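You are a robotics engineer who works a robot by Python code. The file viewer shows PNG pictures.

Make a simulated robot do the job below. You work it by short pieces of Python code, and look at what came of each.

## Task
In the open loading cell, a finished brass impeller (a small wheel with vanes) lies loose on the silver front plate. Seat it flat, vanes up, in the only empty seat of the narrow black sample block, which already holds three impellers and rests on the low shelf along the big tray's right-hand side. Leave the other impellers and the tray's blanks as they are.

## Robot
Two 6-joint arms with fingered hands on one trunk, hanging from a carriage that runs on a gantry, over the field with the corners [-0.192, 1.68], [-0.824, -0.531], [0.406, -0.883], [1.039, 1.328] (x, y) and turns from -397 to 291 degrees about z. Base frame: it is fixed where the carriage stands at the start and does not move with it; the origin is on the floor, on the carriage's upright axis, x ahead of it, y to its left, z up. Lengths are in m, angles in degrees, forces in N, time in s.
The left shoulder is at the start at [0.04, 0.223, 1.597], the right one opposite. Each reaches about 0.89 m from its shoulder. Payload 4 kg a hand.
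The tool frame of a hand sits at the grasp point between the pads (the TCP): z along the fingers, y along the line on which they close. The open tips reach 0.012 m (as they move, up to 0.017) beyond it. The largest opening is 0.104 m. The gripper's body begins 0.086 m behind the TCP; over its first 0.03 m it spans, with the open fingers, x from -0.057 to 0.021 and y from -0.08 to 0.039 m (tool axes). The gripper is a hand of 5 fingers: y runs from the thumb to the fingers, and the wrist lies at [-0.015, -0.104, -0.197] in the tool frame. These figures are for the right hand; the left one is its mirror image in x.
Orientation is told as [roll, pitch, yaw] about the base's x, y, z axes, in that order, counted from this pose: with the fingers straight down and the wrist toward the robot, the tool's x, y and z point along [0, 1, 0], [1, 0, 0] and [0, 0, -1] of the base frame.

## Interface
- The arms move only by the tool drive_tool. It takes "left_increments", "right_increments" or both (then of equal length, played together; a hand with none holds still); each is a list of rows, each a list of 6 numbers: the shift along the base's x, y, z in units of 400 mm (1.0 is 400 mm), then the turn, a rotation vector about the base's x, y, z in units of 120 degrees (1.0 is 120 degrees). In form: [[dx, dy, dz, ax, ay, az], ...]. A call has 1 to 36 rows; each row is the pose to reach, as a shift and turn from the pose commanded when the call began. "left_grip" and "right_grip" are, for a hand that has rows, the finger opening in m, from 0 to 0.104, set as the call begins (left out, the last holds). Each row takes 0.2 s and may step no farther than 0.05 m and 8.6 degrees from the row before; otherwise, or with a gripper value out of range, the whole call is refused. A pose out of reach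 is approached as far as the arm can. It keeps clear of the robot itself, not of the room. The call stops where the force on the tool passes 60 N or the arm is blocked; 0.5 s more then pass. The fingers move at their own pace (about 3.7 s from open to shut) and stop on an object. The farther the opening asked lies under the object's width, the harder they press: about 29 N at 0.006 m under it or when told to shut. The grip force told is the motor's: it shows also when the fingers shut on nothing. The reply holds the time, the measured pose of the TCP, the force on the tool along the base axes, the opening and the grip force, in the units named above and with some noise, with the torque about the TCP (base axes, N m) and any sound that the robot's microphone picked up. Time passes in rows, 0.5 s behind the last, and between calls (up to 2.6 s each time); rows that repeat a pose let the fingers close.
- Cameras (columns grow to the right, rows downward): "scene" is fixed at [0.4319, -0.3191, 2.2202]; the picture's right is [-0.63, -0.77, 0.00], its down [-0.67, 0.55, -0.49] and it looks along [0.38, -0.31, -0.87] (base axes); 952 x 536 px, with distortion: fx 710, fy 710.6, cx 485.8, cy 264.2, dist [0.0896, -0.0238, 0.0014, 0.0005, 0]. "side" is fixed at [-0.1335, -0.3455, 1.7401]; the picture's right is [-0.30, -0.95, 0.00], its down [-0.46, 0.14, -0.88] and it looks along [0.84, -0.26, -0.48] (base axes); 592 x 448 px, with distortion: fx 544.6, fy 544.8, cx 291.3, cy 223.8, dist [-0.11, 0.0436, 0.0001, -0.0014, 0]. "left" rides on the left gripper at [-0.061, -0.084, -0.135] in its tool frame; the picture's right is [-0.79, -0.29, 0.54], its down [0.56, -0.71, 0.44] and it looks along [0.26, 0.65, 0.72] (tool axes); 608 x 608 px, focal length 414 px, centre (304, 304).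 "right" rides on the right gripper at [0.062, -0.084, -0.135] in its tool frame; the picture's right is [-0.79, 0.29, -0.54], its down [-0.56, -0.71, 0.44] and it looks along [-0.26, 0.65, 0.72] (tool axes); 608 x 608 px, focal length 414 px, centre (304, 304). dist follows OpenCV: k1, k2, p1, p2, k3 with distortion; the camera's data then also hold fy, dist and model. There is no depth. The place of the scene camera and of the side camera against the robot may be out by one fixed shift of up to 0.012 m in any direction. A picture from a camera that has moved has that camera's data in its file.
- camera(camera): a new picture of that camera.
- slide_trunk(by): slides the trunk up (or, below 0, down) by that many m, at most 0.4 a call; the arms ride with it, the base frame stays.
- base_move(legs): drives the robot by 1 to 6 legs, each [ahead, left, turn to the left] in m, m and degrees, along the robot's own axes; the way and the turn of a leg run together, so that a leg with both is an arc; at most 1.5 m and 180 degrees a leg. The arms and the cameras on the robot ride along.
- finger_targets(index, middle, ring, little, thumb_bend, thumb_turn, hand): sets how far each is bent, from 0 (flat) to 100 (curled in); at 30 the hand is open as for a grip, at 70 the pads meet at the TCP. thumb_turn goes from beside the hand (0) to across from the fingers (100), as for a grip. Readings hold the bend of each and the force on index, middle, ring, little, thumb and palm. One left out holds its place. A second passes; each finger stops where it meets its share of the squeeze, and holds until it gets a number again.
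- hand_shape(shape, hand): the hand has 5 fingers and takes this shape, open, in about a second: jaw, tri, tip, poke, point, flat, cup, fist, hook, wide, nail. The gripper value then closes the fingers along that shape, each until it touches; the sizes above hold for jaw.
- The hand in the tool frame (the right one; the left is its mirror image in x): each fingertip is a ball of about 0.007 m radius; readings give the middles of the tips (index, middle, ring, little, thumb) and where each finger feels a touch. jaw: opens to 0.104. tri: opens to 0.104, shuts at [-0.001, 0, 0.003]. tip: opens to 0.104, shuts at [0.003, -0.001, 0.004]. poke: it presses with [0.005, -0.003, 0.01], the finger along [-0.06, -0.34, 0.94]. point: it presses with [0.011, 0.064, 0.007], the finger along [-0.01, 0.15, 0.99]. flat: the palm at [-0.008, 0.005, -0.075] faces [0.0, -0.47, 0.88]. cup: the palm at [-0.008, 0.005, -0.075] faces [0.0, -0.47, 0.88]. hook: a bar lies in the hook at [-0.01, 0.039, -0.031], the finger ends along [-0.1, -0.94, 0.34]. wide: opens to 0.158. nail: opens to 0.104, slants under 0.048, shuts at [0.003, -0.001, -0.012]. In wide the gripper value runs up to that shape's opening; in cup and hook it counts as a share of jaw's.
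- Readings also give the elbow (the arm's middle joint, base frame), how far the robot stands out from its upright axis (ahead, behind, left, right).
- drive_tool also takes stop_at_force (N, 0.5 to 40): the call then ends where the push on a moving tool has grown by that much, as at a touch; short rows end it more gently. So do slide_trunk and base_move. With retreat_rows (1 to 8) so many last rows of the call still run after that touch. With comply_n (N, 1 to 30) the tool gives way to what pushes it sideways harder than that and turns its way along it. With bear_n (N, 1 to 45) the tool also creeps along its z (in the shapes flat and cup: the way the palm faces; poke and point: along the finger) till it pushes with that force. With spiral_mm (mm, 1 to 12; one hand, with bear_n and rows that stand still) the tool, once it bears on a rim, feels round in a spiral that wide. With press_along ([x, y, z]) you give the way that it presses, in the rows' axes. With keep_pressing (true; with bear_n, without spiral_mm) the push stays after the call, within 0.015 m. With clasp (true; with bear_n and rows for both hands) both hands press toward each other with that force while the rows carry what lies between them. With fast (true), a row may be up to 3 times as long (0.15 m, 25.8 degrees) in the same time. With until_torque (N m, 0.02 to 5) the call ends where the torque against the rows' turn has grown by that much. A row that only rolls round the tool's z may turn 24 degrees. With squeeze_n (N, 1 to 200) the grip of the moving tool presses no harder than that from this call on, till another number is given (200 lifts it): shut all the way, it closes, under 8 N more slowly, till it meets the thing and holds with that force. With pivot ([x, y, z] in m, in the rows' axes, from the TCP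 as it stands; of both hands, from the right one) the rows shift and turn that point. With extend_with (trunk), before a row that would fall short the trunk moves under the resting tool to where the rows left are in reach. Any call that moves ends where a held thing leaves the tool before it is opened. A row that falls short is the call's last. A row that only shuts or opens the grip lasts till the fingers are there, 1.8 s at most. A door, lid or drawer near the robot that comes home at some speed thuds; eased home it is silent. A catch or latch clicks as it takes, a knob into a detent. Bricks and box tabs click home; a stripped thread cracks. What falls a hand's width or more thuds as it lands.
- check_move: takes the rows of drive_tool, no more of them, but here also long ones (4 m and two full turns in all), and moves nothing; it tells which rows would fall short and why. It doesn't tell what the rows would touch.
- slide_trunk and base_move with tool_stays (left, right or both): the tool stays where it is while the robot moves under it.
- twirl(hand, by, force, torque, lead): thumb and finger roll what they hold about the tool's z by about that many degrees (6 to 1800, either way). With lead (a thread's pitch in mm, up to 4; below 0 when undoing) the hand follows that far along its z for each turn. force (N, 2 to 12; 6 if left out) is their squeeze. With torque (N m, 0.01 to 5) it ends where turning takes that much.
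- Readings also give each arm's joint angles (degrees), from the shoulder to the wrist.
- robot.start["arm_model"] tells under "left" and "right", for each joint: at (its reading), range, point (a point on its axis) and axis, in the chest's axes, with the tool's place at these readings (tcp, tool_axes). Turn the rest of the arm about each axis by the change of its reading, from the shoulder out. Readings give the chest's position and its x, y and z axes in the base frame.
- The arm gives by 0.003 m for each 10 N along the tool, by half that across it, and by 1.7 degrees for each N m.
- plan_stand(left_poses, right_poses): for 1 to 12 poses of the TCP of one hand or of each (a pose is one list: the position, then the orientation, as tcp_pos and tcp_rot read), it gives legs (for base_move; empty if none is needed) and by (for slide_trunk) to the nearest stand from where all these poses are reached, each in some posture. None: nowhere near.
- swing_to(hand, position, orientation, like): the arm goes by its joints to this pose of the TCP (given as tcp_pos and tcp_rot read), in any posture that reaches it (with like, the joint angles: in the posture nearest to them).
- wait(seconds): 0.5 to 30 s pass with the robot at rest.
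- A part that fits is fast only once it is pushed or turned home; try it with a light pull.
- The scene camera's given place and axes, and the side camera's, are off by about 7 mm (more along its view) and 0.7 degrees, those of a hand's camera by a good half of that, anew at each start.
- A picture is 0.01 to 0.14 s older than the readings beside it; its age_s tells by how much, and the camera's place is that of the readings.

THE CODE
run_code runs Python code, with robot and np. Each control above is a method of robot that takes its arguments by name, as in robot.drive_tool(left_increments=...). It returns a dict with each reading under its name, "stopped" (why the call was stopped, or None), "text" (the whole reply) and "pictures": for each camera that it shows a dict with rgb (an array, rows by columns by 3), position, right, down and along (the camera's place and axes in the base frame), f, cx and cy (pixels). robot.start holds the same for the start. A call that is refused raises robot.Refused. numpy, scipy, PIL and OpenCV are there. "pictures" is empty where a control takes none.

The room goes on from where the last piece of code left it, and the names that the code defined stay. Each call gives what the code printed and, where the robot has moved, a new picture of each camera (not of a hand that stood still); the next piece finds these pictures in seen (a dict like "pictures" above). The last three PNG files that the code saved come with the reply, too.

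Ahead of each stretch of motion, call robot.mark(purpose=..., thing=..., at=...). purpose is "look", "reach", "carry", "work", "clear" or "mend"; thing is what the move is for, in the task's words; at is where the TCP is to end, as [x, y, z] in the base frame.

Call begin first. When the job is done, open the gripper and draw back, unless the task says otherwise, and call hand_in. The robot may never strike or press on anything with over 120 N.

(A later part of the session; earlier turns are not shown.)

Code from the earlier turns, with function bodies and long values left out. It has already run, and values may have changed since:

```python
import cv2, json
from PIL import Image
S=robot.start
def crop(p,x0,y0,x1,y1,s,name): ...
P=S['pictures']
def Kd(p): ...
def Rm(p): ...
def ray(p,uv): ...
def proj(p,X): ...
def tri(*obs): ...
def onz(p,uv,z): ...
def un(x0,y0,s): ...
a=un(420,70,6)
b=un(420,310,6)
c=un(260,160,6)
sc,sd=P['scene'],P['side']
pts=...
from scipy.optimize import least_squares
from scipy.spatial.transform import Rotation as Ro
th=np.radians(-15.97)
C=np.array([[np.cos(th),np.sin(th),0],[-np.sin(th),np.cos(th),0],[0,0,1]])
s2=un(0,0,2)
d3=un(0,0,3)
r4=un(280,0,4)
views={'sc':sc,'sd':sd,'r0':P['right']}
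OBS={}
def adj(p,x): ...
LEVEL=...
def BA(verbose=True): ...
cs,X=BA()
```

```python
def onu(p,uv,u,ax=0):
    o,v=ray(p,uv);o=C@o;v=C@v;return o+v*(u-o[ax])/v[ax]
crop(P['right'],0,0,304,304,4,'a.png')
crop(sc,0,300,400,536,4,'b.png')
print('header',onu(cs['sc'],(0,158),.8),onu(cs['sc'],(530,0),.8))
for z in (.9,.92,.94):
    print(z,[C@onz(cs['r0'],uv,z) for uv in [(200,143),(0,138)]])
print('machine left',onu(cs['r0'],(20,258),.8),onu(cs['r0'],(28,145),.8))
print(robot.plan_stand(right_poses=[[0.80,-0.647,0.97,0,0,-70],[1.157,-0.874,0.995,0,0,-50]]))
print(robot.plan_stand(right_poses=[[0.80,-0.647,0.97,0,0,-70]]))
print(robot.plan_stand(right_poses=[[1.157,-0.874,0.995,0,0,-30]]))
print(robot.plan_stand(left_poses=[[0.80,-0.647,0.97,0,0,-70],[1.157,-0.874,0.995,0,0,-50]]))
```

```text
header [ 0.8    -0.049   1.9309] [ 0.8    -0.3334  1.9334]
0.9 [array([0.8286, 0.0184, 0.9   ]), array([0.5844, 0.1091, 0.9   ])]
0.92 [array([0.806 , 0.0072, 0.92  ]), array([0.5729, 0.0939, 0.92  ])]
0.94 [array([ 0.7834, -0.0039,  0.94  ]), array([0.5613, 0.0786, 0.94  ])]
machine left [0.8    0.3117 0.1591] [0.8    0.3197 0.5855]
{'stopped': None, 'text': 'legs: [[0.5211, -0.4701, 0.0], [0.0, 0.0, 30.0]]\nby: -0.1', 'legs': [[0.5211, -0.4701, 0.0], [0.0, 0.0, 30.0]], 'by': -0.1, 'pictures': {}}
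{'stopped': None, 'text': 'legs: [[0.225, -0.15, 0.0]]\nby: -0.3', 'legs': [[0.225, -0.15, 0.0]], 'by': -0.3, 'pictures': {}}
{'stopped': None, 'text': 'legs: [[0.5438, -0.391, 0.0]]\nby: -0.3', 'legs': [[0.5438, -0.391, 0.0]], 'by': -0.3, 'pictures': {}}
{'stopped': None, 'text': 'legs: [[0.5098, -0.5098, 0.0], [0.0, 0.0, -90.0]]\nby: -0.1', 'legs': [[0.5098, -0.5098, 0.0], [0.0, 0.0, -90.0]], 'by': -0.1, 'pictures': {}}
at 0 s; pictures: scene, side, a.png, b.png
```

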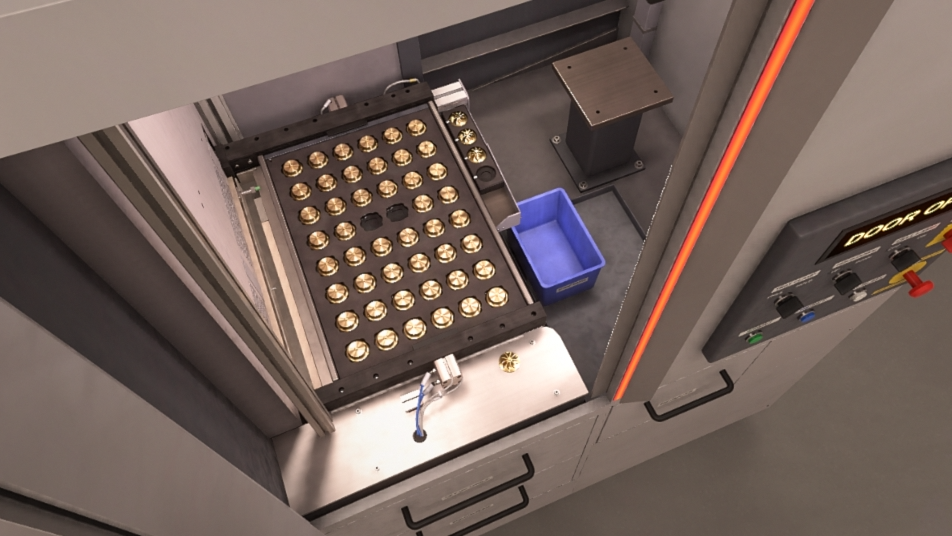

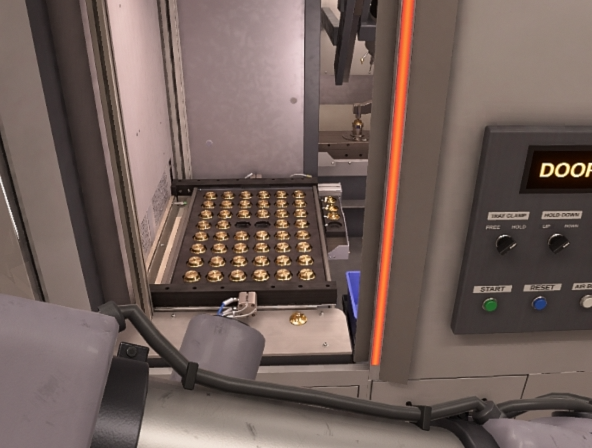

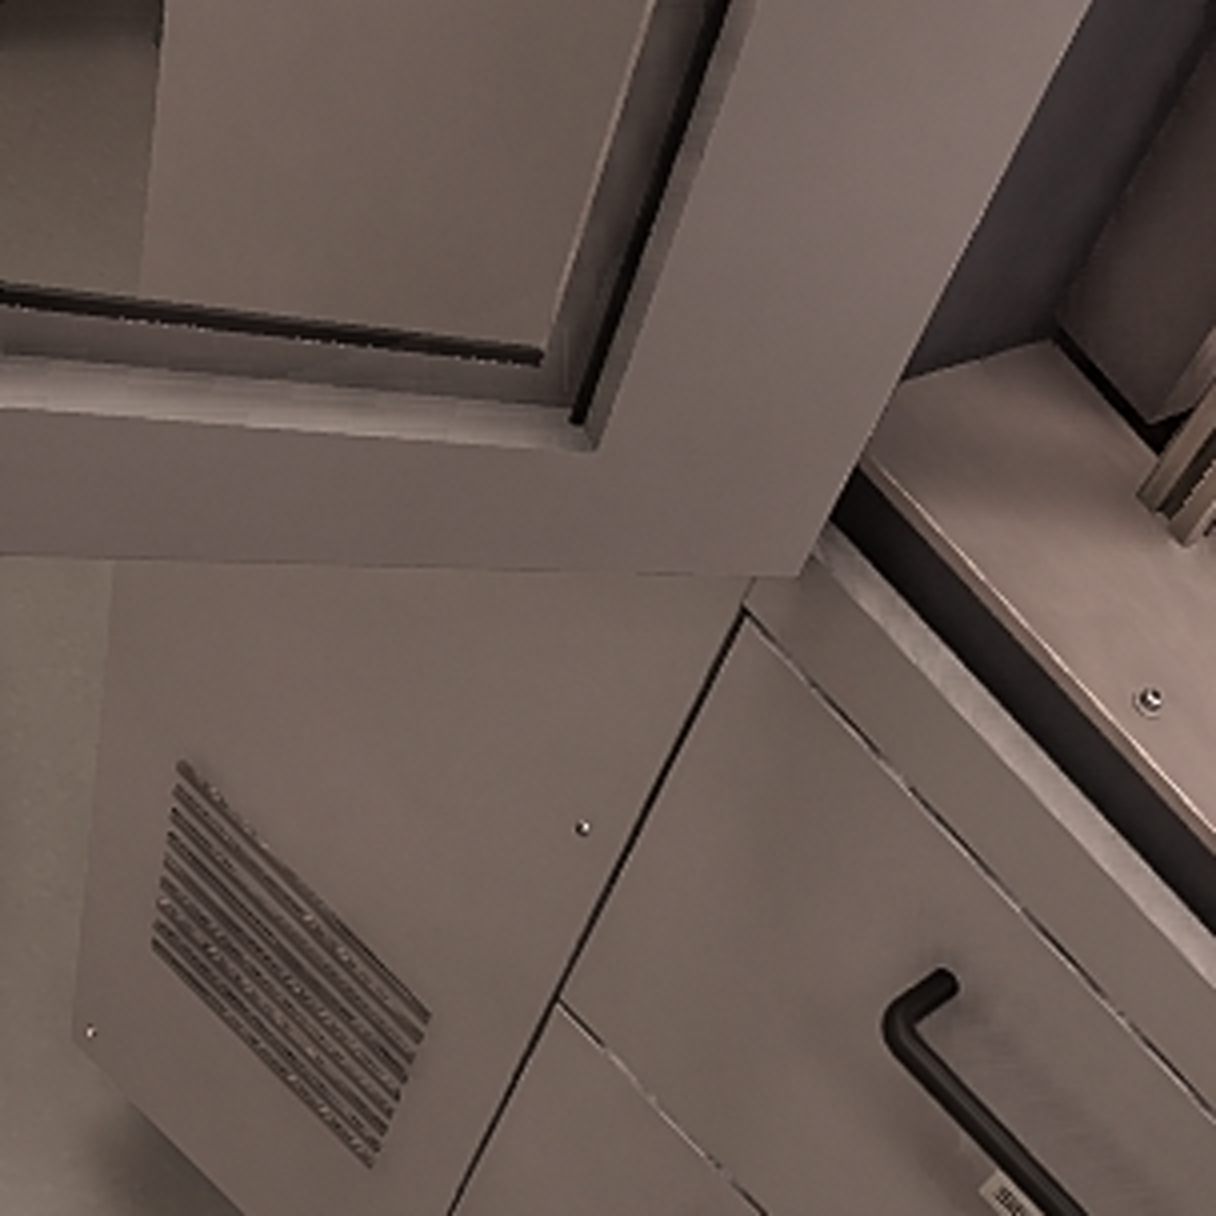

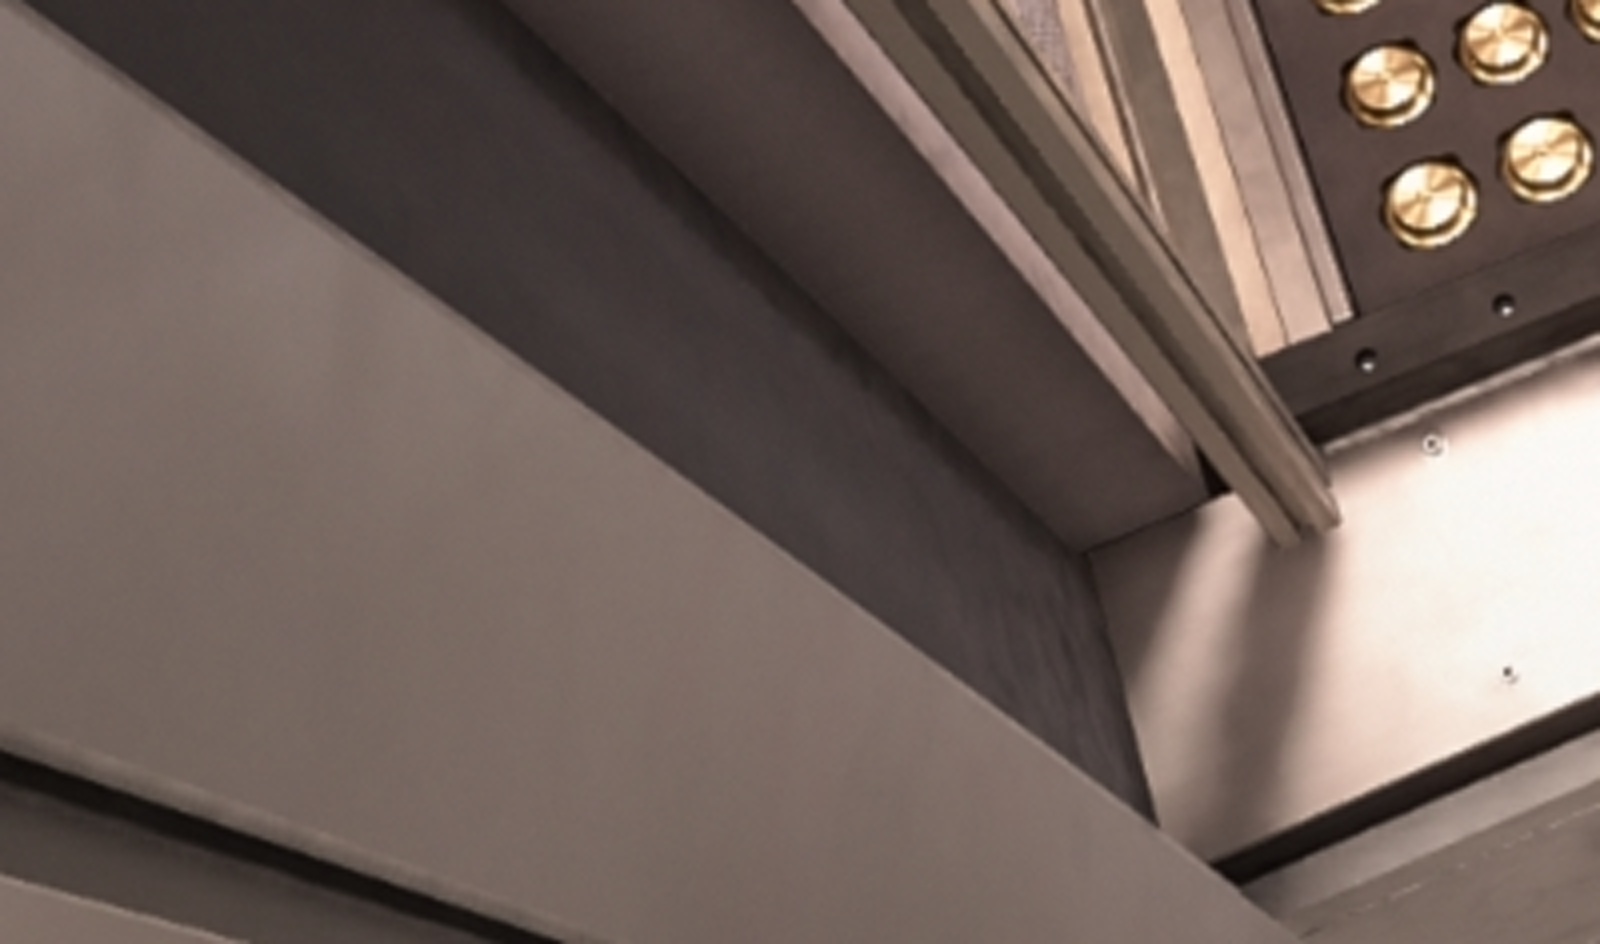

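```python
def vline(obs):
    A=[];b_=[]
    for p,uv in obs:
        o,v=ray(p,uv);o=(C@o)[:2];v=(C@v)[:2];v/=np.linalg.norm(v);n=np.array([-v[1],v[0]]);A.append(n);b_.append(n@o)
    x=np.linalg.lstsq(np.array(A),np.array(b_),rcond=None)[0];return x,np.array(A)@x-b_
ra=un(0,0,4);sb=un(0,300,4)
print('door edge',vline([(cs['r0'],ra(800,574)),(cs['r0'],ra(1092,0)),(cs['sc'],sb(1280,920)),(cs['sc'],sb(25,0)),(cs['sd'],d3(78,0)),(cs['sd'],d3(272,925))]))
print('window edge',vline([(cs['r0'],ra(598,448)),(cs['r0'],ra(757,0)),(cs['sc'],sb(0,725)),(cs['sc'],sb(590,944)),(cs['sd'],d3(0,245)),(cs['sd'],d3(145,900))]))
print('post inner',vline([(cs['sc'],s2(1212,700)),(cs['sc'],s2(1465,0)),(cs['sd'],d3(1064,1080)),(cs['sd'],d3(1135,0))]))
print('estop',C@onz(cs['sc'],s2(1843,573),1.2),onu(cs['sc'],s2(1843,573),.72))
AM=S['arm_model']
def rot(ax,a):
    x,y,z=ax;K=np.array([[0,-z,y],[z,0,-x],[-y,x,0]]);return np.eye(3)+np.sin(a)*K+(1-np.cos(a))*K@K
MM={h:dict(at=np.array(AM[h]['at']),pt=np.array(AM[h]['point']),ax=[np.array(a_)/max(np.linalg.norm(a_),1e-9) for a_ in AM[h]['axis']],tcp=np.array(AM[h]['tcp']),T=np.array(AM[h]['tool_axes']).T,rg=np.array(AM[h]['range'])) for h in AM}
JI=[0,1,3,4,5,6]
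def fk(h,q):
    m=MM[h];R=np.eye(3);t=np.zeros(3);ps=[];axs=[]
    for i in range(7):
        ps.append(R@m['pt'][i]+t);axs.append(R@m['ax'][i])
        if i==2: continue
        Ri=rot(m['ax'][i],np.radians(q[i]-m['at'][i]));t=R@(m['pt'][i]-Ri@m['pt'][i])+t;R=R@Ri
    return R@m['tcp']+t,R@m['T'],np.array(ps),np.array(axs)
def ik(h,p,R,q0,it=60):
    q=np.array(q0,float);m=MM[h]
    for _ in range(it):
        x,T,ps,axs=fk(h,q);e=np.r_[p-x,0.3*cv2.Rodrigues(R@T.T)[0].ravel()]
        if np.linalg.norm(e)<2e-4: break
        J=np.r_[np.cross(axs[JI],x-ps[JI]).T,0.3*axs[JI].T]
        dq=J.T@np.linalg.solve(J@J.T+2e-4*np.eye(6),e);dq*=min(1,.35/np.abs(dq).max())
        q[JI]+=np.degrees(dq);q=np.clip(q,m['rg'][:,0],m['rg'][:,1])
    return q,np.linalg.norm(e)
T0=np.array([[0,1,0],[1,0,0],[0,0,-1.]]).T
def ori(r,p,y): return Ro.from_euler('xyz',[r,p,y],degrees=True).as_matrix()@T0
def Rz(a): return rot((0,0,1),np.radians(a))
def spheres(h,q):
    x,T,ps,_=fk(h,q);sg=1 if h=='right' else -1;L=[]
    for t in np.linspace(0,1,6): L.append([*(ps[1]*(1-t)+ps[3]*t),.08])
    for t in np.linspace(.2,1,5): L.append([*(ps[3]*(1-t)+ps[5]*t),.07-.02*t])
    for pt,r in [((-.015,-.06,-.14),.05),((-.018,-.01,-.09),.05),((.062,-.084,-.135),.03),((-.018,.04,-.03),.04),((0,-.05,-.03),.03)]:
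        L.append([*(x+T@(np.array(pt)*[sg,1,1])),r])
    return np.array(L)
def boxd(p,lo,hi):
    d=np.maximum(np.array(lo)-p,p-np.array(hi));return np.linalg.norm(np.maximum(d,0),axis=1)+np.minimum(d.max(1),0)
dd=np.array([-.937,.349,0]);dn=np.array([.349,.937,0]);d0=np.array([.78,-.005,0])
def clear(sp):
    p=sp[:,:3];r=sp[:,3];pd=np.c_[(p-d0)@dd,(p-d0)@dn,p[:,2]]
    return {'door':(np.minimum(boxd(pd,[0,0,.92],[.6,.05,1.97]),boxd(pd,[.48,-.02,1.1],[.6,.12,1.7]))-r).min(),
     'post':(boxd(p,[.79,-2,0],[.84,-.515,2.2])-r).min(),'panel':(boxd(p,[.72,-1.4,1.03],[.8,-.7,1.48])-r).min(),
     'left':(np.minimum(boxd(p,[.8,0,0],[2,.33,2.2]),boxd(p,[.94,-.065,0],[2,.33,2.2]))-r).min(),'cab':(boxd(p,[.76,-2,0],[2,.33,.9])-r).min()}
def W(st,sp):
    o=sp.copy();o[:,:3]=sp[:,:3]@Rz(st[2]).T+[st[0],st[1],st[3]];return o
def ikc(h,st,p,R,q0): return ik(h,Rz(st[2]).T@(np.array(p)-[st[0],st[1],st[3]]),Rz(st[2]).T@R,q0)
qL0=MM['left']['at'];qR0=MM['right']['at']
st0=(0,0,15.97,1.597)
print(clear(W(st0,spheres('left',qL0))),clear(W(st0,spheres('right',qR0))))
import itertools,time
t0=time.time();out=[]
spL=spheres('left',qL0)
for u,v,ph,z in itertools.product([.5,.55,.6],[-.35,-.3,-.25,-.2,-.15],[20,35,50,65,80,95],[1.35,1.45,1.55]):
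    st=(u,v,ph,z)
    q,e=ikc('right',st,[1.3525,-.522,.99],ori(0,0,-40),[10,50,0,60,0,-50,0])
    if e>1e-3: continue
    cl=min(clear(W(st,spheres('right',q))).values());cL=min(clear(W(st,spL)).values());cS=min(clear(W(st,spL[:1])).values())
    if cl>.04 and cS>.05: out.append((st,q.round(0),round(cl,3),round(cL,3),round(cS,3)))
for o in out: print(*o)
print(time.time()-t0)
```

```text
door edge (array([ 0.7859, -0.0019]), array([ 0.0003,  0.0005,  0.0019, -0.002 , -0.0007, -0.    ]))
window edge (array([0.685 , 0.0174]), array([-0.0002, -0.0004,  0.0004, -0.0001,  0.0045, -0.0042]))
post inner (array([ 0.8376, -0.5187]), array([-0.0004,  0.0004,  0.0015, -0.0015]))
estop [ 0.7344 -1.0014  1.2   ] [ 0.72   -0.9507  1.2633]
{'door': np.float64(0.08599361034300007), 'post': np.float64(1.019542951232179), 'panel': np.float64(1.1124556486650607), 'left': np.float64(0.3733714093138117), 'cab': np.float64(0.408766497506086)} {'door': np.float64(0.3153998564798453), 'post': np.float64(0.3641789713754659), 'panel': np.float64(0.45876560427895785), 'left': np.float64(0.3858781648486839), 'cab': np.float64(0.40403826014504124)}
(0.5, -0.2, 65, 1.45) [-50.  73.   0.  53.  57. -32.  98.] 0.065 -0.115 0.133
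(0.5, -0.15, 65, 1.45) [-40.  69.   0.  41.  64. -30.  78.] 0.08 -0.117 0.084
(0.55, -0.35, 95, 1.55) [-63.  49.   0.  51.  42. -24. 128.] 0.075 0.06 0.383
(0.55, -0.3, 80, 1.55) [-53.  56.   0.  55.  37. -31. 121.] 0.059 -0.069 0.278
(0.55, -0.3, 95, 1.55) [-59.  45.   0.  41.  50. -19. 115.] 0.08 0.037 0.336
(0.55, -0.25, 80, 1.55) [-52.  53.   0.  46.  41. -25. 113.] 0.08 -0.057 0.231
(0.55, -0.2, 50, 1.55) [  7.  46.   0.  35.  14. -41.  74.] 0.06 -0.105 0.071
(0.55, -0.2, 65, 1.55) [-29.  55.   0.  43.  35. -33.  93.] 0.078 -0.082 0.125
(0.55, -0.2, 80, 1.55) [-44.  51.   0.  31.  56. -19.  90.] 0.08 -0.052 0.184
(0.55, -0.15, 65, 1.55) [-15.  54.   0.  21.  47. -25.  68.] 0.08 -0.088 0.078
(0.6, -0.35, 80, 1.55) [-65.  60.   0.  74.  26. -39. 144.] 0.05 -0.081 0.307
(0.6, -0.25, 65, 1.55) [-47.  59.   0.  68.  24. -41. 121.] 0.053 -0.069 0.155
(0.6, -0.2, 65, 1.55) [-49.  58.   0.  62.  26. -33. 119.] 0.08 -0.088 0.108
(0.6, -0.2, 80, 1.55) [-64.  50.   0.  53.  26. -19. 133.] 0.08 -0.099 0.167
(0.6, -0.15, 65, 1.55) [-49.  56.   0.  53.  30. -26. 113.] 0.08 -0.093 0.061
(0.6, -0.15, 80, 1.55) [-58.  46.   0.  41.  38. -12. 114.] 0.061 -0.116 0.12
2.1976211071014404
at 0 s; pictures: none, as the robot has not moved
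```

```python
for k,(u,v) in {'bar top front':(b(757,38),c(459,774)),'bar bot front':(b(750,88),c(458,862))}.items():
    x,e=tri((cs['sc'],u),(cs['sd'],v));print(k,C@x,e)
def quality(h,q):
    x,T,ps,axs=fk(h,q);J=np.r_[np.cross(axs[JI],x-ps[JI]).T,0.3*axs[JI].T]
    rg=MM[h]['rg'][JI];return np.linalg.svd(J)[1][-1],np.minimum(q[JI]-rg[:,0],rg[:,1]-q[JI]).min()
qLd=np.array([-15,12,0,30,22,-30,-6.6]);spLd=spheres('left',qLd)
def evalst(st,poses,q0):
    q=q0;cl=9;sv=9;mg=999;qs=[]
    for p,y in poses:
        q,e=ikc('right',st,p,ori(0,0,y),q)
        if e>1e-3: return None
        cl=min(cl,*[v for k,v in clear(W(st,spheres('right',q))).items() if k!='cab']);s_,m_=quality('right',q);sv=min(sv,s_);mg=min(mg,m_);qs.append(q.round(0))
    return cl,sv,mg,qs
pick=[([.947,-.402,.965],-85),([.947,-.402,1.07],-85)]
place=[([1.3525,-.522,1.07],-40),([1.3525,-.522,.99],-40)]
for nm,poses,us in(('pick',pick,[.15,.2,.25,.3,.35,.4,.45,.5]),('place',place,[.45,.5,.53,.56,.6,.63]),('both',pick+place,[.48,.5,.53,.56,.6])):
    o1=[];o2=[]
    for st in itertools.product(us,[-.4,-.35,-.3,-.25,-.2,-.15,-.1],[16,30,40,50,60,70,80,90,100],[1.45,1.5,1.55,1.597]):
        r=evalst(st,poses,[-10,50,0,60,20,-50,70])
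        if r is None or r[2]<8 or r[1]<.035: continue
        cL=min(clear(W(st,spL)).values());cD=min(clear(W(st,spLd)).values())
        o1.append((round(min(r[0],cL),3),st,round(r[1],3),round(r[2]),r[3][0],r[3][-1]));o2.append((round(min(r[0],cD),3),st,round(r[1],3),round(r[2]),r[3][0],r[3][-1]))
    for t,o in(('left as is',o1),('left down',o2)):
        print(nm,t)
        for e in sorted(o,key=lambda e:-e[0])[:8]: print('  ',*e)
```

```text
bar top front [ 0.9835 -0.4905  1.0179] [0.0003, 0.0003]
bar bot front [ 0.9861 -0.4922  0.974 ] [0.0003, 0.0003]
pick left as is
   0.077 (0.15, -0.2, 50, 1.45) 0.038 10 [ 31.  39.   0.  34.  -2. -85. 109.] [  23.   47.    0.   59.    7. -105.  108.]
   0.077 (0.15, -0.15, 50, 1.45) 0.036 13 [ 26.  43.   0.  35.   3. -82. 107.] [  16.   53.    0.   61.   16. -102.  109.]
   0.072 (0.2, -0.15, 60, 1.55) 0.038 33 [  0.  45.   0.  41.  20. -73. 121.] [-31.  68.   0.  75.  49. -81. 139.]
   0.072 (0.2, -0.1, 50, 1.5) 0.044 22 [  7.  45.   0.  48.  13. -80. 114.] [-11.  63.   0.  75.  35. -93. 125.]
   0.071 (0.2, -0.15, 50, 1.5) 0.056 14 [ 11.  41.   0.  49.   8. -85. 116.] [  -1.   55.    0.   75.   25. -101.  122.]
   0.068 (0.25, -0.1, 60, 1.597) 0.045 22 [ -9.  43.   0.  41.  22. -65. 125.] [-44.  67.   0.  78.  48. -71. 146.]
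   0.065 (0.2, -0.2, 50, 1.5) 0.061 9 [ 16.  37.   0.  48.   3. -88. 116.] [   8.   47.    0.   73.   15. -106.  119.]
   0.064 (0.2, -0.15, 50, 1.45) 0.038 11 [  5.  47.   0.  63.  16. -94. 118.] [  -6.   65.    0.   83.   36. -104.  127.]
pick left down
   0.077 (0.15, -0.2, 50, 1.45) 0.038 10 [ 31.  39.   0.  34.  -2. -85. 109.] [  23.   47.    0.   59.    7. -105.  108.]
   0.077 (0.15, -0.15, 50, 1.45) 0.036 13 [ 26.  43.   0.  35.   3. -82. 107.] [  16.   53.    0.   61.   16. -102.  109.]
   0.077 (0.2, -0.2, 40, 1.5) 0.039 13 [ 36.  25.   0.  29. -15. -80. 112.] [  29.   30.    0.   58.   -9. -102.  105.]
   0.077 (0.2, -0.2, 50, 1.5) 0.061 9 [ 16.  37.   0.  48.   3. -88. 116.] [   8.   47.    0.   73.   15. -106.  119.]
   0.077 (0.2, -0.15, 40, 1.5) 0.041 14 [ 32.  29.   0.  32. -11. -79. 109.] [  24.   36.    0.   61.   -3. -101.  105.]
   0.077 (0.2, -0.15, 50, 1.5) 0.056 14 [ 11.  41.   0.  49.   8. -85. 116.] [  -1.   55.    0.   75.   25. -101.  122.]
   0.077 (0.2, -0.1, 50, 1.5) 0.044 22 [  7.  45.   0.  48.  13. -80. 114.] [-11.  63.   0.  75.  35. -93. 125.]
   0.077 (0.25, -0.3, 40, 1.55) 0.035 11 [ 36.  14.   0.  25. -22. -80. 122.] [  28.   17.    0.   59.  -19. -104.  113.]
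place left as is
   -0.048 (0.6, -0.4, 70, 1.597) 0.046 17 [-49.  67.   0.  84.  29. -57. 133.] [-25.  46.   0.  62.  14. -55. 114.]
   -0.055 (0.63, -0.35, 60, 1.597) 0.065 30 [-36.  59.   0.  87.  19. -64. 119.] [-19.  42.   0.  66.   6. -57. 107.]
   -0.06 (0.53, -0.3, 50, 1.45) 0.046 40 [ -5.  64.   0.  78.  28. -75.  88.] [  4.  51.   0.  64.  15. -67.  81.]
   -0.06 (0.53, -0.3, 50, 1.5) 0.065 44 [  0.  55.   0.  70.  20. -71.  83.] [ 10.  45.   0.  51.   9. -59.  79.]
   -0.06 (0.53, -0.3, 50, 1.55) 0.035 28 [  6.  48.   0.  59.  13. -64.  80.] [ 20.  39.   0.  30.   1. -46.  77.]
   -0.064 (0.53, -0.3, 60, 1.55) 0.047 38 [-28.  66.   0.  68.  33. -55. 103.] [ -4.  49.   0.  43.  17. -47.  88.]
   -0.064 (0.53, -0.25, 60, 1.55) 0.038 29 [-37.  70.   0.  65.  39. -46. 105.] [ -6.  51.   0.  38.  23. -41.  84.]
   -0.064 (0.6, -0.4, 60, 1.55) 0.054 39 [-27.  62.   0.  89.  24. -73. 114.] [-13.  45.   0.  70.   9. -66. 103.]
place left down
   0.066 (0.6, -0.2, 60, 1.597) 0.046 12 [-54.  67.   0.  71.  28. -37. 123.] [-23.  48.   0.  45.  19. -34.  98.]
   0.036 (0.6, -0.25, 60, 1.597) 0.05 18 [-48.  66.   0.  76.  27. -45. 122.] [-21.  47.   0.  52.  15. -42. 102.]
   0.031 (0.63, -0.2, 50, 1.597) 0.065 32 [-34.  60.   0.  77.  20. -51. 107.] [-14.  44.   0.  54.   9. -43.  93.]
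   0.03 (0.56, -0.3, 70, 1.597) 0.046 11 [-55.  67.   0.  69.  34. -39. 127.] [-22.  48.   0.  42.  23. -38. 102.]
   0.019 (0.6, -0.2, 50, 1.597) 0.054 39 [-23.  57.   0.  68.  21. -51.  96.] [ -3.  43.   0.  41.   9. -39.  85.]
   0.017 (0.63, -0.3, 60, 1.597) 0.049 18 [-48.  66.   0.  86.  23. -54. 128.] [-25.  45.   0.  65.  10. -51. 109.]
   0.007 (0.53, -0.25, 60, 1.55) 0.038 29 [-37.  70.   0.  65.  39. -46. 105.] [ -6.  51.   0.  38.  23. -41.  84.]
   0.007 (0.56, -0.2, 50, 1.55) 0.049 39 [-19.  62.   0.  66.  28. -53.  91.] [  1.  47.   0.  41.  15. -43.  78.]
both left as is
   -0.069 (0.6, -0.3, 40, 1.597) 0.055 8 [-19. -11.   0.  89. -40. -93. 130.] [ 20.  27.   0.  36. -13. -47.  81.]
   -0.074 (0.6, -0.2, 60, 1.597) 0.046 10 [-46.   9.   0. 103. -11. -90. 153.] [-23.  48.   0.  45.  19. -34.  98.]
   -0.089 (0.6, -0.2, 40, 1.597) 0.038 9 [-29.   1.   0.  96. -29. -91. 131.] [ 18.  35.   0.  29.  -4. -37.  75.]
   -0.094 (0.6, -0.25, 40, 1.597) 0.051 9 [-24.  -5.   0.  93. -35. -92. 130.] [ 18.  31.   0.  35.  -8. -43.  78.]
both left down
   -0.017 (0.6, -0.25, 40, 1.597) 0.051 9 [-24.  -5.   0.  93. -35. -92. 130.] [ 18.  31.   0.  35.  -8. -43.  78.]
   -0.021 (0.6, -0.2, 40, 1.597) 0.038 9 [-29.   1.   0.  96. -29. -91. 131.] [ 18.  35.   0.  29.  -4. -37.  75.]
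   -0.046 (0.6, -0.3, 40, 1.597) 0.055 8 [-19. -11.   0.  89. -40. -93. 130.] [ 20.  27.   0.  36. -13. -47.  81.]
   -0.051 (0.6, -0.2, 60, 1.597) 0.046 10 [-46.   9.   0. 103. -11. -90. 153.] [-23.  48.   0.  45.  19. -34.  98.]
at 0 s; pictures: none, as the robot has not moved
```

```python
qLd=np.array([-25,14,0,48,22,-35,-6.6]);spLd=spheres('left',qLd)
print('left tucked',fk('left',qLd)[0],(spLd[:,0]+spLd[:,3]).max(),(spLd[:,0]-spLd[:,3]).min())
place=[([1.3525,-.522,1.07],-30),([1.3525,-.522,.99],-30)]
for nm,poses,us in(('pick',pick,[.22,.25,.28,.31,.34,.37,.4]),('place',place,[.54,.56,.58,.6,.62])):
    o2=[]
    for st in itertools.product(us,[-.32,-.29,-.26,-.23,-.2,-.17,-.14,-.11],[16,25,35,40,45,50,55,60,65],[1.597]):
        r=evalst(st,poses,[-10,50,0,60,20,-50,70])
        if r is None or r[2]<12 or r[1]<.045: continue
        cD=min(clear(W(st,spLd)).values())
        o2.append((round(min(r[0],cD),3),st,round(cD,3),round(r[1],3),round(r[2]),r[3][0],r[3][-1]))
    print(nm)
    for e in sorted(o2,key=lambda e:-e[0])[:22]: print('  ',*e)
```

```text
left tucked [-0.0653  0.4067 -0.8126] 0.12 -0.1536783884697311
pick
   0.077 (0.28, -0.29, 45, 1.597) 0.212 0.048 12 [ 25.  17.   0.  32. -16. -79. 126.] [  15.   22.    0.   67.  -11. -103.  120.]
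   0.077 (0.28, -0.26, 45, 1.597) 0.184 0.055 13 [ 21.  20.   0.  37. -14. -79. 124.] [  12.   25.    0.   69.   -7. -102.  120.]
   0.077 (0.28, -0.23, 45, 1.597) 0.156 0.059 13 [ 18.  22.   0.  40. -11. -79. 123.] [   8.   29.    0.   72.   -3. -102.  120.]
   0.077 (0.28, -0.2, 40, 1.597) 0.112 0.049 16 [ 23.  20.   0.  33. -15. -74. 121.] [ 13.  26.   0.  68.  -8. -99. 115.]
   0.077 (0.28, -0.2, 45, 1.597) 0.128 0.062 15 [ 15.  25.   0.  42.  -8. -78. 122.] [   4.   33.    0.   74.    1. -100.  121.]
   0.077 (0.28, -0.17, 40, 1.597) 0.084 0.051 18 [ 20.  23.   0.  35. -13. -74. 119.] [ 10.  29.   0.  69.  -4. -97. 115.]
   0.077 (0.28, -0.17, 45, 1.597) 0.1 0.062 17 [ 12.  27.   0.  43.  -5. -76. 121.] [  1.  36.   0.  75.   6. -98. 122.]
   0.077 (0.31, -0.26, 35, 1.597) 0.135 0.053 15 [ 27.  10.   0.  33. -25. -78. 123.] [  19.   13.    0.   66.  -22. -100.  113.]
   0.077 (0.31, -0.23, 35, 1.597) 0.115 0.06 15 [ 24.  13.   0.  37. -23. -78. 121.] [  16.   16.    0.   68.  -19. -100.  112.]
   0.077 (0.31, -0.23, 40, 1.597) 0.13 0.073 12 [ 17.  17.   0.  45. -16. -81. 122.] [  10.   22.    0.   74.  -11. -103.  117.]
   0.077 (0.31, -0.2, 35, 1.597) 0.087 0.064 15 [ 21.  15.   0.  40. -20. -78. 120.] [  14.   19.    0.   70.  -15. -100.  112.]
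   0.077 (0.31, -0.2, 40, 1.597) 0.102 0.076 13 [ 14.  20.   0.  47. -14. -81. 121.] [   7.   26.    0.   76.   -7. -102.  117.]
   0.077 (0.34, -0.2, 35, 1.597) 0.077 0.086 12 [ 14.  14.   0.  51. -19. -82. 120.] [   8.   19.    0.   78.  -15. -103.  113.]
   0.077 (0.37, -0.32, 25, 1.597) 0.087 0.051 16 [ 30.  -5.   0.  29. -39. -79. 128.] [ 23.  -7.   0.  61. -40. -99. 112.]
   0.077 (0.4, -0.32, 25, 1.597) 0.077 0.075 14 [ 23.  -7.   0.  41. -40. -84. 125.] [  18.   -9.    0.   68.  -42. -101.  111.]
   0.074 (0.31, -0.17, 40, 1.597) 0.074 0.077 14 [ 12.  22.   0.  49. -11. -80. 120.] [   3.   30.    0.   78.   -3. -101.  118.]
   0.072 (0.28, -0.14, 45, 1.597) 0.072 0.061 19 [ 10.  30.   0.  43.  -3. -75. 120.] [ -3.  40.   0.  76.  10. -96. 123.]
   0.07 (0.25, -0.14, 55, 1.597) 0.124 0.048 28 [  2.  38.   0.  40.  10. -70. 123.] [-20.  54.   0.  76.  31. -87. 135.]
   0.069 (0.31, -0.17, 45, 1.597) 0.09 0.083 14 [  4.  27.   0.  55.  -4. -81. 124.] [  -5.   37.    0.   83.    8. -101.  126.]
   0.066 (0.28, -0.14, 50, 1.597) 0.09 0.067 22 [  1.  34.   0.  49.   5. -76. 124.] [-15.  48.   0.  81.  22. -93. 132.]
   0.064 (0.25, -0.17, 55, 1.597) 0.149 0.051 23 [  5.  36.   0.  41.   8. -73. 124.] [-15.  51.   0.  76.  26. -92. 134.]
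   0.063 (0.28, -0.17, 50, 1.597) 0.117 0.069 18 [  4.  32.   0.  49.   2. -78. 125.] [-10.  44.   0.  80.  17. -97. 130.]
place
   0.05 (0.62, -0.2, 55, 1.597) 0.064 0.045 15 [-51.  67.   0.  75.  19. -34. 118.] [-24.  47.   0.  53.  13. -32.  93.]
   0.036 (0.6, -0.2, 55, 1.597) 0.071 0.051 23 [-43.  64.   0.  70.  23. -35. 107.] [-17.  47.   0.  45.  16. -30.  85.]
   0.033 (0.58, -0.23, 60, 1.597) 0.124 0.048 19 [-47.  65.   0.  68.  25. -33. 112.] [-18.  48.   0.  42.  18. -29.  87.]
   0.033 (0.62, -0.23, 55, 1.597) 0.092 0.05 19 [-47.  65.   0.  78.  19. -40. 115.] [-22.  46.   0.  56.  11. -36.  94.]
   0.027 (0.6, -0.26, 60, 1.597) 0.145 0.046 14 [-52.  67.   0.  76.  21. -38. 121.] [-24.  47.   0.  54.  13. -35.  97.]
   0.022 (0.62, -0.2, 50, 1.597) 0.041 0.062 31 [-35.  61.   0.  74.  20. -42. 100.] [-14.  45.   0.  51.  11. -35.  84.]
   0.021 (0.6, -0.23, 55, 1.597) 0.099 0.057 26 [-40.  63.   0.  73.  22. -40. 106.] [-16.  46.   0.  49.  13. -34.  87.]
   0.018 (0.58, -0.26, 60, 1.597) 0.152 0.052 22 [-44.  64.   0.  71.  24. -39. 111.] [-17.  47.   0.  46.  15. -33.  90.]
   0.013 (0.6, -0.2, 50, 1.597) 0.048 0.056 38 [-28.  59.   0.  69.  22. -42.  92.] [ -7.  44.   0.  43.  13. -33.  77.]
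   0.013 (0.62, -0.17, 50, 1.597) 0.013 0.056 27 [-39.  62.   0.  71.  22. -37. 101.] [-14.  46.   0.  47.  14. -30.  81.]
   0.012 (0.62, -0.26, 55, 1.597) 0.12 0.057 24 [-42.  63.   0.  80.  18. -45. 112.] [-20.  45.   0.  59.   8. -40.  94.]
   0.011 (0.56, -0.29, 65, 1.597) 0.206 0.049 19 [-47.  65.   0.  69.  27. -37. 114.] [-18.  48.   0.  42.  18. -32.  91.]
   0.01 (0.62, -0.23, 50, 1.597) 0.069 0.069 35 [-31.  58.   0.  77.  18. -47.  98.] [-13.  43.   0.  54.   8. -39.  85.]
   0.009 (0.58, -0.23, 55, 1.597) 0.106 0.05 34 [-32.  60.   0.  68.  24. -41.  97.] [ -8.  45.   0.  41.  15. -32.  80.]
   0.006 (0.6, -0.29, 60, 1.597) 0.173 0.052 19 [-47.  65.   0.  78.  21. -44. 117.] [-22.  46.   0.  56.  11. -39.  97.]
   0.003 (0.62, -0.2, 45, 1.597) 0.007 0.069 46 [-20.  54.   0.  73.  17. -48.  85.] [ -4.  41.   0.  49.   7. -37.  75.]
   0.002 (0.6, -0.26, 55, 1.597) 0.127 0.063 31 [-35.  61.   0.  75.  20. -46. 104.] [-14.  45.   0.  52.  10. -38.  89.]
   0.001 (0.6, -0.2, 45, 1.597) 0.014 0.054 38 [-14.  52.   0.  67.  18. -48.  79.] [  3.  40.   0.  40.   8. -34.  70.]
   -0.001 (0.58, -0.32, 65, 1.597) 0.227 0.048 16 [-50.  67.   0.  76.  24. -41. 122.] [-23.  47.   0.  53.  14. -38. 100.]
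   -0.002 (0.6, -0.23, 50, 1.597) 0.076 0.065 41 [-25.  56.   0.  72.  19. -47.  91.] [ -6.  43.   0.  47.   9. -37.  79.]
   -0.002 (0.62, -0.32, 60, 1.597) 0.194 0.052 20 [-46.  65.   0.  84.  18. -49. 120.] [-24.  45.   0.  64.   7. -45. 102.]
   -0.004 (0.58, -0.26, 55, 1.597) 0.134 0.058 37 [-29.  59.   0.  70.  22. -46.  96.] [ -7.  44.   0.  44.  11. -36.  82.]
at 0 s; pictures: none, as the robot has not moved
```

```python
from scipy.optimize import minimize
PI_=np.array([.947,-.402,.965]);SE=np.array([1.3525,-.522,.99])
def lerp(a_,b_,t): return np.array(a_,float)*(1-t)+np.array(b_,float)*t
def path_eval(x,z,det=False,yp=-35):
    s1=(x[0],x[1],x[2]*100,z);s2_=(x[3],x[4],x[5]*100,z);mid=[x[6],x[7],1.06]
    q=np.array([10,30,0,50,0,-80,120.]);rec=[];pen=0
    def add(st,q,nm):
        c1={k:v for k,v in clear(W(st,spheres('right',q)[:11])).items()};c2=clear(W(st,spLd))
        rec.append((nm,min(c1.values()),min(c2.values()),*quality('right',q),q.round(0)))
    for p,y in((PI_,-85),(PI_+[0,0,.085],-85),(mid,yp)):
        q,e=ikc('right',s1,p,ori(0,0,y),q,25);pen+=max(0,e-3e-4);add(s1,q,'s1')
    for t in(.25,.5,.75,1): add(lerp(s1,s2_,t),q,'drive')
    for p,y in((SE+[0,0,.06],yp),(SE,yp)):
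        q,e=ikc('right',s2_,p,ori(0,0,y),q,25);pen+=max(0,e-3e-4);add(s2_,q,'s2')
    if det:
        for r in rec: print('   ',r[0],np.round(r[1:5],3),r[5])
    A=np.array([r[1:5] for r in rec]);cl=A[:,:2].ravel()
    return np.log(np.exp(-cl/.006).sum())*.006+5*pen+5*np.maximum(0,.04-A[:,2]).sum()+.01*np.maximum(0,12-A[:,3]).sum()+5*max(0,x[3]-.6)
t0=time.time();RES={}
for z in(1.597,1.55,1.5,1.45):
    r=minimize(path_eval,[.27,-.18,.45,.57,-.2,.58,1.1,-.42],args=(z,),method='Nelder-Mead',options=dict(maxfev=700,adaptive=True))
    RES[z]=r.x;print(z,r.x,r.fun);path_eval(r.x,z,True);print(time.time()-t0)
```

```text
Traceback (most recent call last):
  File "code8", line 22, in <module>
    r=minimize(path_eval,[.27,-.18,.45,.57,-.2,.58,1.1,-.42],args=(z,),method='Nelder-Mead',options=dict(maxfev=700,adaptive=True))
  File "code8", line 12, in path_eval
    q,e=ikc('right',s1,p,ori(0,0,y),q,25);pen+=max(0,e-3e-4);add(s1,q,'s1')
        ~~~^^^^^^^^^^^^^^^^^^^^^^^^^^^^^^
TypeError: ikc() takes 5 positional arguments but 6 were given
at 0 s; pictures: none, as the robot has not moved
```

```python
def ikc(h,st,p,R,q0,it=60): return ik(h,Rz(st[2]).T@(np.array(p)-[st[0],st[1],st[3]]),Rz(st[2]).T@R,q0,it)
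t0=time.time();RES={}
for z in(1.597,1.55,1.5,1.45):
    r=minimize(path_eval,[.27,-.18,.45,.57,-.2,.58,1.1,-.42],args=(z,),method='Nelder-Mead',options=dict(maxfev=600,adaptive=True))
    RES[z]=r.x;print(z,r.x,r.fun);path_eval(r.x,z,True);print(time.time()-t0)
```

```text
1.597 [ 0.2417 -0.1764  0.5345  0.5953 -0.1877  0.6451  1.0843 -0.4011] -0.07939286452497774
    s1 [ 0.143  0.153  0.04  31.949] [ 12.  34.   0.  34.   3. -71. 122.]
    s1 [ 0.09   0.153  0.075 24.731] [ -5.  44.   0.  67.  17. -90. 127.]
    s1 [ 0.1    0.153  0.04  33.609] [ 14.  45.   0.  36.  10. -46.  72.]
    drive [ 0.101  0.13   0.04  33.609] [ 14.  45.   0.  36.  10. -46.  72.]
    drive [ 0.125  0.112  0.04  33.609] [ 14.  45.   0.  36.  10. -46.  72.]
    drive [ 0.137  0.108  0.04  33.609] [ 14.  45.   0.  36.  10. -46.  72.]
    drive [ 0.103  0.096  0.04  33.609] [ 14.  45.   0.  36.  10. -46.  72.]
    s2 [ 0.084  0.096  0.048 12.015] [-54.  61.   0.  62.  24. -27. 120.]
    s2 [ 0.095  0.096  0.04  36.596] [-29.  49.   0.  41.  24. -24.  97.]
9.217289209365845
1.55 [ 0.2719 -0.1833  0.4595  0.5571 -0.1769  0.5746  1.1245 -0.4418] -0.05110562320426992
    s1 [ 0.109  0.118  0.083 27.497] [  7.  31.   0.  58.  -1. -88. 121.]
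    s1 [ 0.077  0.118  0.088 12.273] [   1.   39.    0.   79.    8. -103.  123.]
    s1 [ 0.07   0.118  0.04  32.78 ] [ 26.  43.   0.  35.   6. -50.  62.]
    drive [ 0.084  0.102  0.04  32.78 ] [ 26.  43.   0.  35.   6. -50.  62.]
    drive [ 0.114  0.085  0.04  32.78 ] [ 26.  43.   0.  35.   6. -50.  62.]
    drive [ 0.145  0.081  0.04  32.78 ] [ 26.  43.   0.  35.   6. -50.  62.]
    drive [ 0.117  0.073  0.04  32.78 ] [ 26.  43.   0.  35.   6. -50.  62.]
    s2 [ 0.052  0.073  0.04  22.73 ] [-43.  68.   0.  62.  37. -33. 102.]
    s2 [ 0.07   0.073  0.04  39.638] [-17.  54.   0.  42.  30. -32.  80.]
17.961262226104736
1.5 [ 0.266  -0.1814  0.5113  0.5178 -0.2009  0.5316  1.1406 -0.4272] -0.007398508582804171
    s1 [ 0.072  0.137  0.082 19.439] [ -6.  43.   0.  75.  15. -96. 129.]
    s1 [ 0.021  0.137  0.049 12.   ] [ -17.   59.    0.   93.   34. -103.  139.]
    s1 [ 0.055  0.137  0.047 43.343] [ 16.  52.   0.  45.  17. -58.  65.]
    drive [ 0.041  0.121  0.047 43.343] [ 16.  52.   0.  45.  17. -58.  65.]
    drive [ 0.042  0.105  0.047 43.343] [ 16.  52.   0.  45.  17. -58.  65.]
    drive [ 0.063  0.094  0.047 43.343] [ 16.  52.   0.  45.  17. -58.  65.]
    drive [ 0.082  0.094  0.047 43.343] [ 16.  52.   0.  45.  17. -58.  65.]
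    s2 [ 0.008  0.094  0.04  44.791] [-21.  67.   0.  60.  38. -47.  83.]
    s2 [ 0.039  0.094  0.04  39.542] [ -1.  55.   0.  42.  27. -43.  70.]
27.411645889282227
1.45 [ 0.167  -0.214   0.5731  0.5045 -0.1803  0.4813  1.0745 -0.3984] -0.0011837519980054684
    s1 [ 0.104  0.243  0.055 22.14 ] [  7.  49.   0.  56.  18. -93. 120.]
    s1 [ 0.066  0.243  0.041 12.689] [  -4.   63.    0.   74.   35. -102.  128.]
    s1 [ 0.078  0.243  0.04  44.969] [ 16.  58.   0.  47.  22. -64.  67.]
    drive [ 0.042  0.18   0.04  44.969] [ 16.  58.   0.  47.  22. -64.  67.]
    drive [ 0.021  0.132  0.04  44.969] [ 16.  58.   0.  47.  22. -64.  67.]
    drive [ 0.025  0.087  0.04  44.969] [ 16.  58.   0.  47.  22. -64.  67.]
    drive [ 0.05   0.062  0.04  44.969] [ 16.  58.   0.  47.  22. -64.  67.]
    s2 [ 0.002  0.062  0.04  56.179] [ -4.  66.   0.  58.  35. -55.  69.]
    s2 [ 0.037  0.062  0.04  40.579] [  9.  55.   0.  43.  25. -49.  61.]
37.743632078170776
at 0 s; pictures: none, as the robot has not moved
```

```python
ST1=(.255,-.18,53,1.597);ST2=(.59,-.19,63,1.597)
def ease(n):
    t=np.arange(1,n+1)/n;return t*t*(3-2*t)
def row(p0,R0,p,R): return [float(v) for v in np.r_[(np.array(p)-p0)/.4,np.degrees(Ro.from_matrix(R@R0.T).as_rotvec())/120]]
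def steps(rows):
    r=np.r_[np.zeros((1,6)),rows];R=Ro.from_rotvec(np.radians(r[:,3:]*120))
    return np.linalg.norm(np.diff(r[:,:3],axis=0),axis=1).max()*.4,np.degrees((R[1:]*R[:-1].inv()).magnitude()).max()
qLd=np.array([-25,14,0,48,22,-35,-6.6])
N=26
pL,RL=fk('left',qL0)[:2];pR,RR=fk('right',qR0)[:2]
rowsL=[];rowsR=[];q=qR0
tgt=np.array([.27,-.52,1.14-1.597]);yw=-70
for t in ease(N):
    ql=lerp(qL0,qLd,t);rowsL.append(row(pL,RL,*fk('left',ql)[:2]))
    p=lerp(pR,tgt,t);R=Rz(yw*t)@RR;rowsR.append(row(pR,RR,p,R));q,e=ik('right',p,R,q)
    print(round(t,2),round(min(clear(W(st0,spheres('left',ql))).values()),3),round(quality('left',ql)[0],3),q.round(0),round(e,4),np.round(quality('right',q),3))
print(steps(rowsL),steps(rowsR))
def leg_for(cur,goal): # cell (u,v,heading) -> arc leg
    d=Rz(cur[2]).T@np.array([goal[0]-cur[0],goal[1]-cur[1],0]);a_=goal[2]-cur[2]
    l=Rz(-a_/2)@d/np.sinc(a_/360);return [float(l[0]),float(l[1]),float(a_)]
def along_leg(cur,l,t,arc=True):
    d=np.array([l[0],l[1],0])*t
    if arc: d=Rz(l[2]*t/2)@d*np.sinc(l[2]*t/360)
    d=Rz(cur[2])@d;return (cur[0]+d[0],cur[1]+d[1],cur[2]+l[2]*t,cur[3])
leg1=leg_for(st0,ST1);print(leg1)
for arc in(True,False):
    print([(round(min(clear(W(along_leg(st0,leg1,t,arc),spLd)).values()),3),round(min(clear(W(along_leg(st0,leg1,t,arc),spheres('right',q))).values()),3)) for t in np.linspace(0,1,6)])
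p1=W(ST1,np.array([[*tgt,0]]))[0,:3];print(p1)
for t in np.linspace(0,1,6):
    q,e=ikc('right',ST1,lerp(p1,PI_+[0,0,.07],t),ori(0,0,lerp(53+yw,-85,t)),q);print(q.round(0),round(e,4),np.round(quality('right',q),3),round(min(clear(W(ST1,spheres('right',q))).values()),3))
CAMT=np.array([.062,-.084,-.135]);CAMR=Rm(P['right'])@ori(*S['right_tcp_rot'])
def vcam(p,R):
    M=CAMR@R.T;return dict(position=np.array(p)+R@CAMT,right=M[0],down=M[1],along=M[2],f=414.3,cx=304,cy=304)
print('impeller in view',proj(vcam(p1,ori(0,0,53+yw)),PI_))
print(robot.check_move(left_increments=rowsL,right_increments=rowsR)['text'])
```

```text
0.0 0.086 0.116 [-45.  68.   0. 136.   9. -50.  61.] 0.0001 [0.003 7.87 ]
0.02 0.087 0.115 [-46.  68.   0. 136.   8. -50.  63.] 0.0002 [0.002 8.079]
0.04 0.087 0.114 [-47.  69.   0. 136.   7. -49.  67.] 0.0004 [0.    8.431]
0.06 0.089 0.113 [-47.  69.   0. 135.   6. -50.  69.] 0.0007 [0.    8.702]
0.1 0.091 0.112 [-48.  69.   0. 135.   4. -51.  71.] 0.001 [0.    9.039]
0.14 0.094 0.11 [-49.  69.   0. 135.   3. -52.  74.] 0.0012 [0.    9.438]
0.18 0.099 0.108 [-49.  69.   0. 134.   2. -53.  77.] 0.0014 [0.    9.893]
0.23 0.105 0.106 [-50.  69.   0. 134.   0. -54.  81.] 0.0014 [ 0.    10.398]
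0.28 0.111 0.104 [-51.  69.   0. 133.  -1. -55.  85.] 0.0012 [ 0.    10.945]
0.33 0.105 0.101 [-52.  69.   0. 132.  -2. -57.  88.] 0.0009 [ 0.    11.526]
0.39 0.102 0.099 [-52.  69.   0. 132.  -3. -58.  92.] 0.0005 [ 0.    12.136]
0.44 0.108 0.096 [-52.  67.   0. 131.  -2. -60.  94.] 0.0001 [ 0.003 12.674]
0.5 0.122 0.093 [-50.  64.   0. 131.  -2. -62.  93.] 0.0002 [ 0.009 13.219]
0.56 0.142 0.09 [-49.  62.   0. 130.  -2. -65.  94.] 0.0001 [ 0.013 13.913]
0.61 0.157 0.088 [-48.  60.   0. 129.  -2. -67.  95.] 0.0 [ 0.017 14.687]
0.67 0.157 0.085 [-47.  59.   0. 128.  -1. -68.  96.] 0.0 [ 0.021 15.511]
0.72 0.157 0.082 [-46.  58.   0. 128.  -1. -70.  98.] 0.0 [ 0.024 16.359]
0.77 0.157 0.08 [-46.  57.   0. 127.  -1. -72. 100.] 0.0 [ 0.026 17.212]
0.82 0.157 0.078 [-45.  56.   0. 126.  -0. -73. 102.] 0.0002 [ 0.029 18.031]
0.86 0.157 0.075 [-45.  56.   0. 125.   0. -75. 103.] 0.0002 [ 0.031 18.836]
0.9 0.157 0.073 [-44.  55.   0. 124.   1. -76. 105.] 0.0001 [ 0.032 19.579]
0.94 0.157 0.072 [-44.  55.   0. 124.   1. -77. 106.] 0.0001 [ 0.034 20.24 ]
0.96 0.157 0.07 [-43.  55.   0. 123.   1. -77. 107.] 0.0001 [ 0.035 20.792]
0.98 0.157 0.069 [-43.  55.   0. 123.   2. -78. 108.] 0.0 [ 0.036 21.213]
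1.0 0.157 0.069 [-43.  55.   0. 123.   2. -78. 108.] 0.0 [ 0.036 21.48 ]
1.0 0.157 0.069 [-43.  55.   0. 122.   2. -78. 108.] 0.0 [ 0.036 21.573]
(np.float64(0.044156129609089), np.float64(2.766411809372362)) (np.float64(0.01022716826417417), np.float64(4.030496131087848))
[0.11018335203448305, -0.2979057377036937, 37.03]
[(np.float64(0.157), np.float64(0.323)), (np.float64(0.142), np.float64(0.246)), (np.float64(0.133), np.float64(0.16)), (np.float64(0.131), np.float64(0.103)), (np.float64(0.136), np.float64(0.113)), (np.float64(0.148), np.float64(0.091))]
[(np.float64(0.157), np.float64(0.323)), (np.float64(0.145), np.float64(0.249)), (np.float64(0.148), np.float64(0.167)), (np.float64(0.167), np.float64(0.105)), (np.float64(0.201), np.float64(0.078)), (np.float64(0.247), np.float64(0.093))]
[ 0.8328 -0.2773  1.14  ]
[-43.  54.   0. 122.   2. -79. 108.] 0.0 [ 0.036 21.582] 0.091
[-36.  50.   0. 115.   5. -83. 112.] 0.0001 [ 0.054 28.955] 0.094
[-30.  47.   0. 106.   8. -87. 116.] 0.0001 [ 0.07  28.207] 0.09
[-23.  45.   0.  96.  11. -89. 121.] 0.0001 [ 0.082 25.682] 0.085
[-15.  43.   0.  83.  13. -91. 125.] 0.0001 [ 0.088 24.471] 0.083
[ -5.  41.   0.  67.  14. -90. 128.] 0.0 [ 0.079 25.309] 0.077
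impeller in view [[318.3529 359.908 ]]
right hand would fall short: row 8, 9 (row 8: the arm can't take that pose from this posture; short by 0.01 m and 3.0 degrees; another posture of the arm reaches the last pose; with extend_with the robot looks for a place from which the rows are in reach)
left fingertips at the last pose, as now bent (base frame): [[-0.027, 0.403, 0.74], [-0.03, 0.424, 0.739], [-0.03, 0.445, 0.743], [-0.023, 0.469, 0.759], [-0.106, 0.399, 0.826]]
right fingertips at the last pose, as now bent (base frame): [[0.3, -0.571, 1.137], [0.281, -0.579, 1.136], [0.261, -0.586, 1.14], [0.237, -0.591, 1.158], [0.25, -0.465, 1.138]]
at 0 s; pictures: scene, side
```

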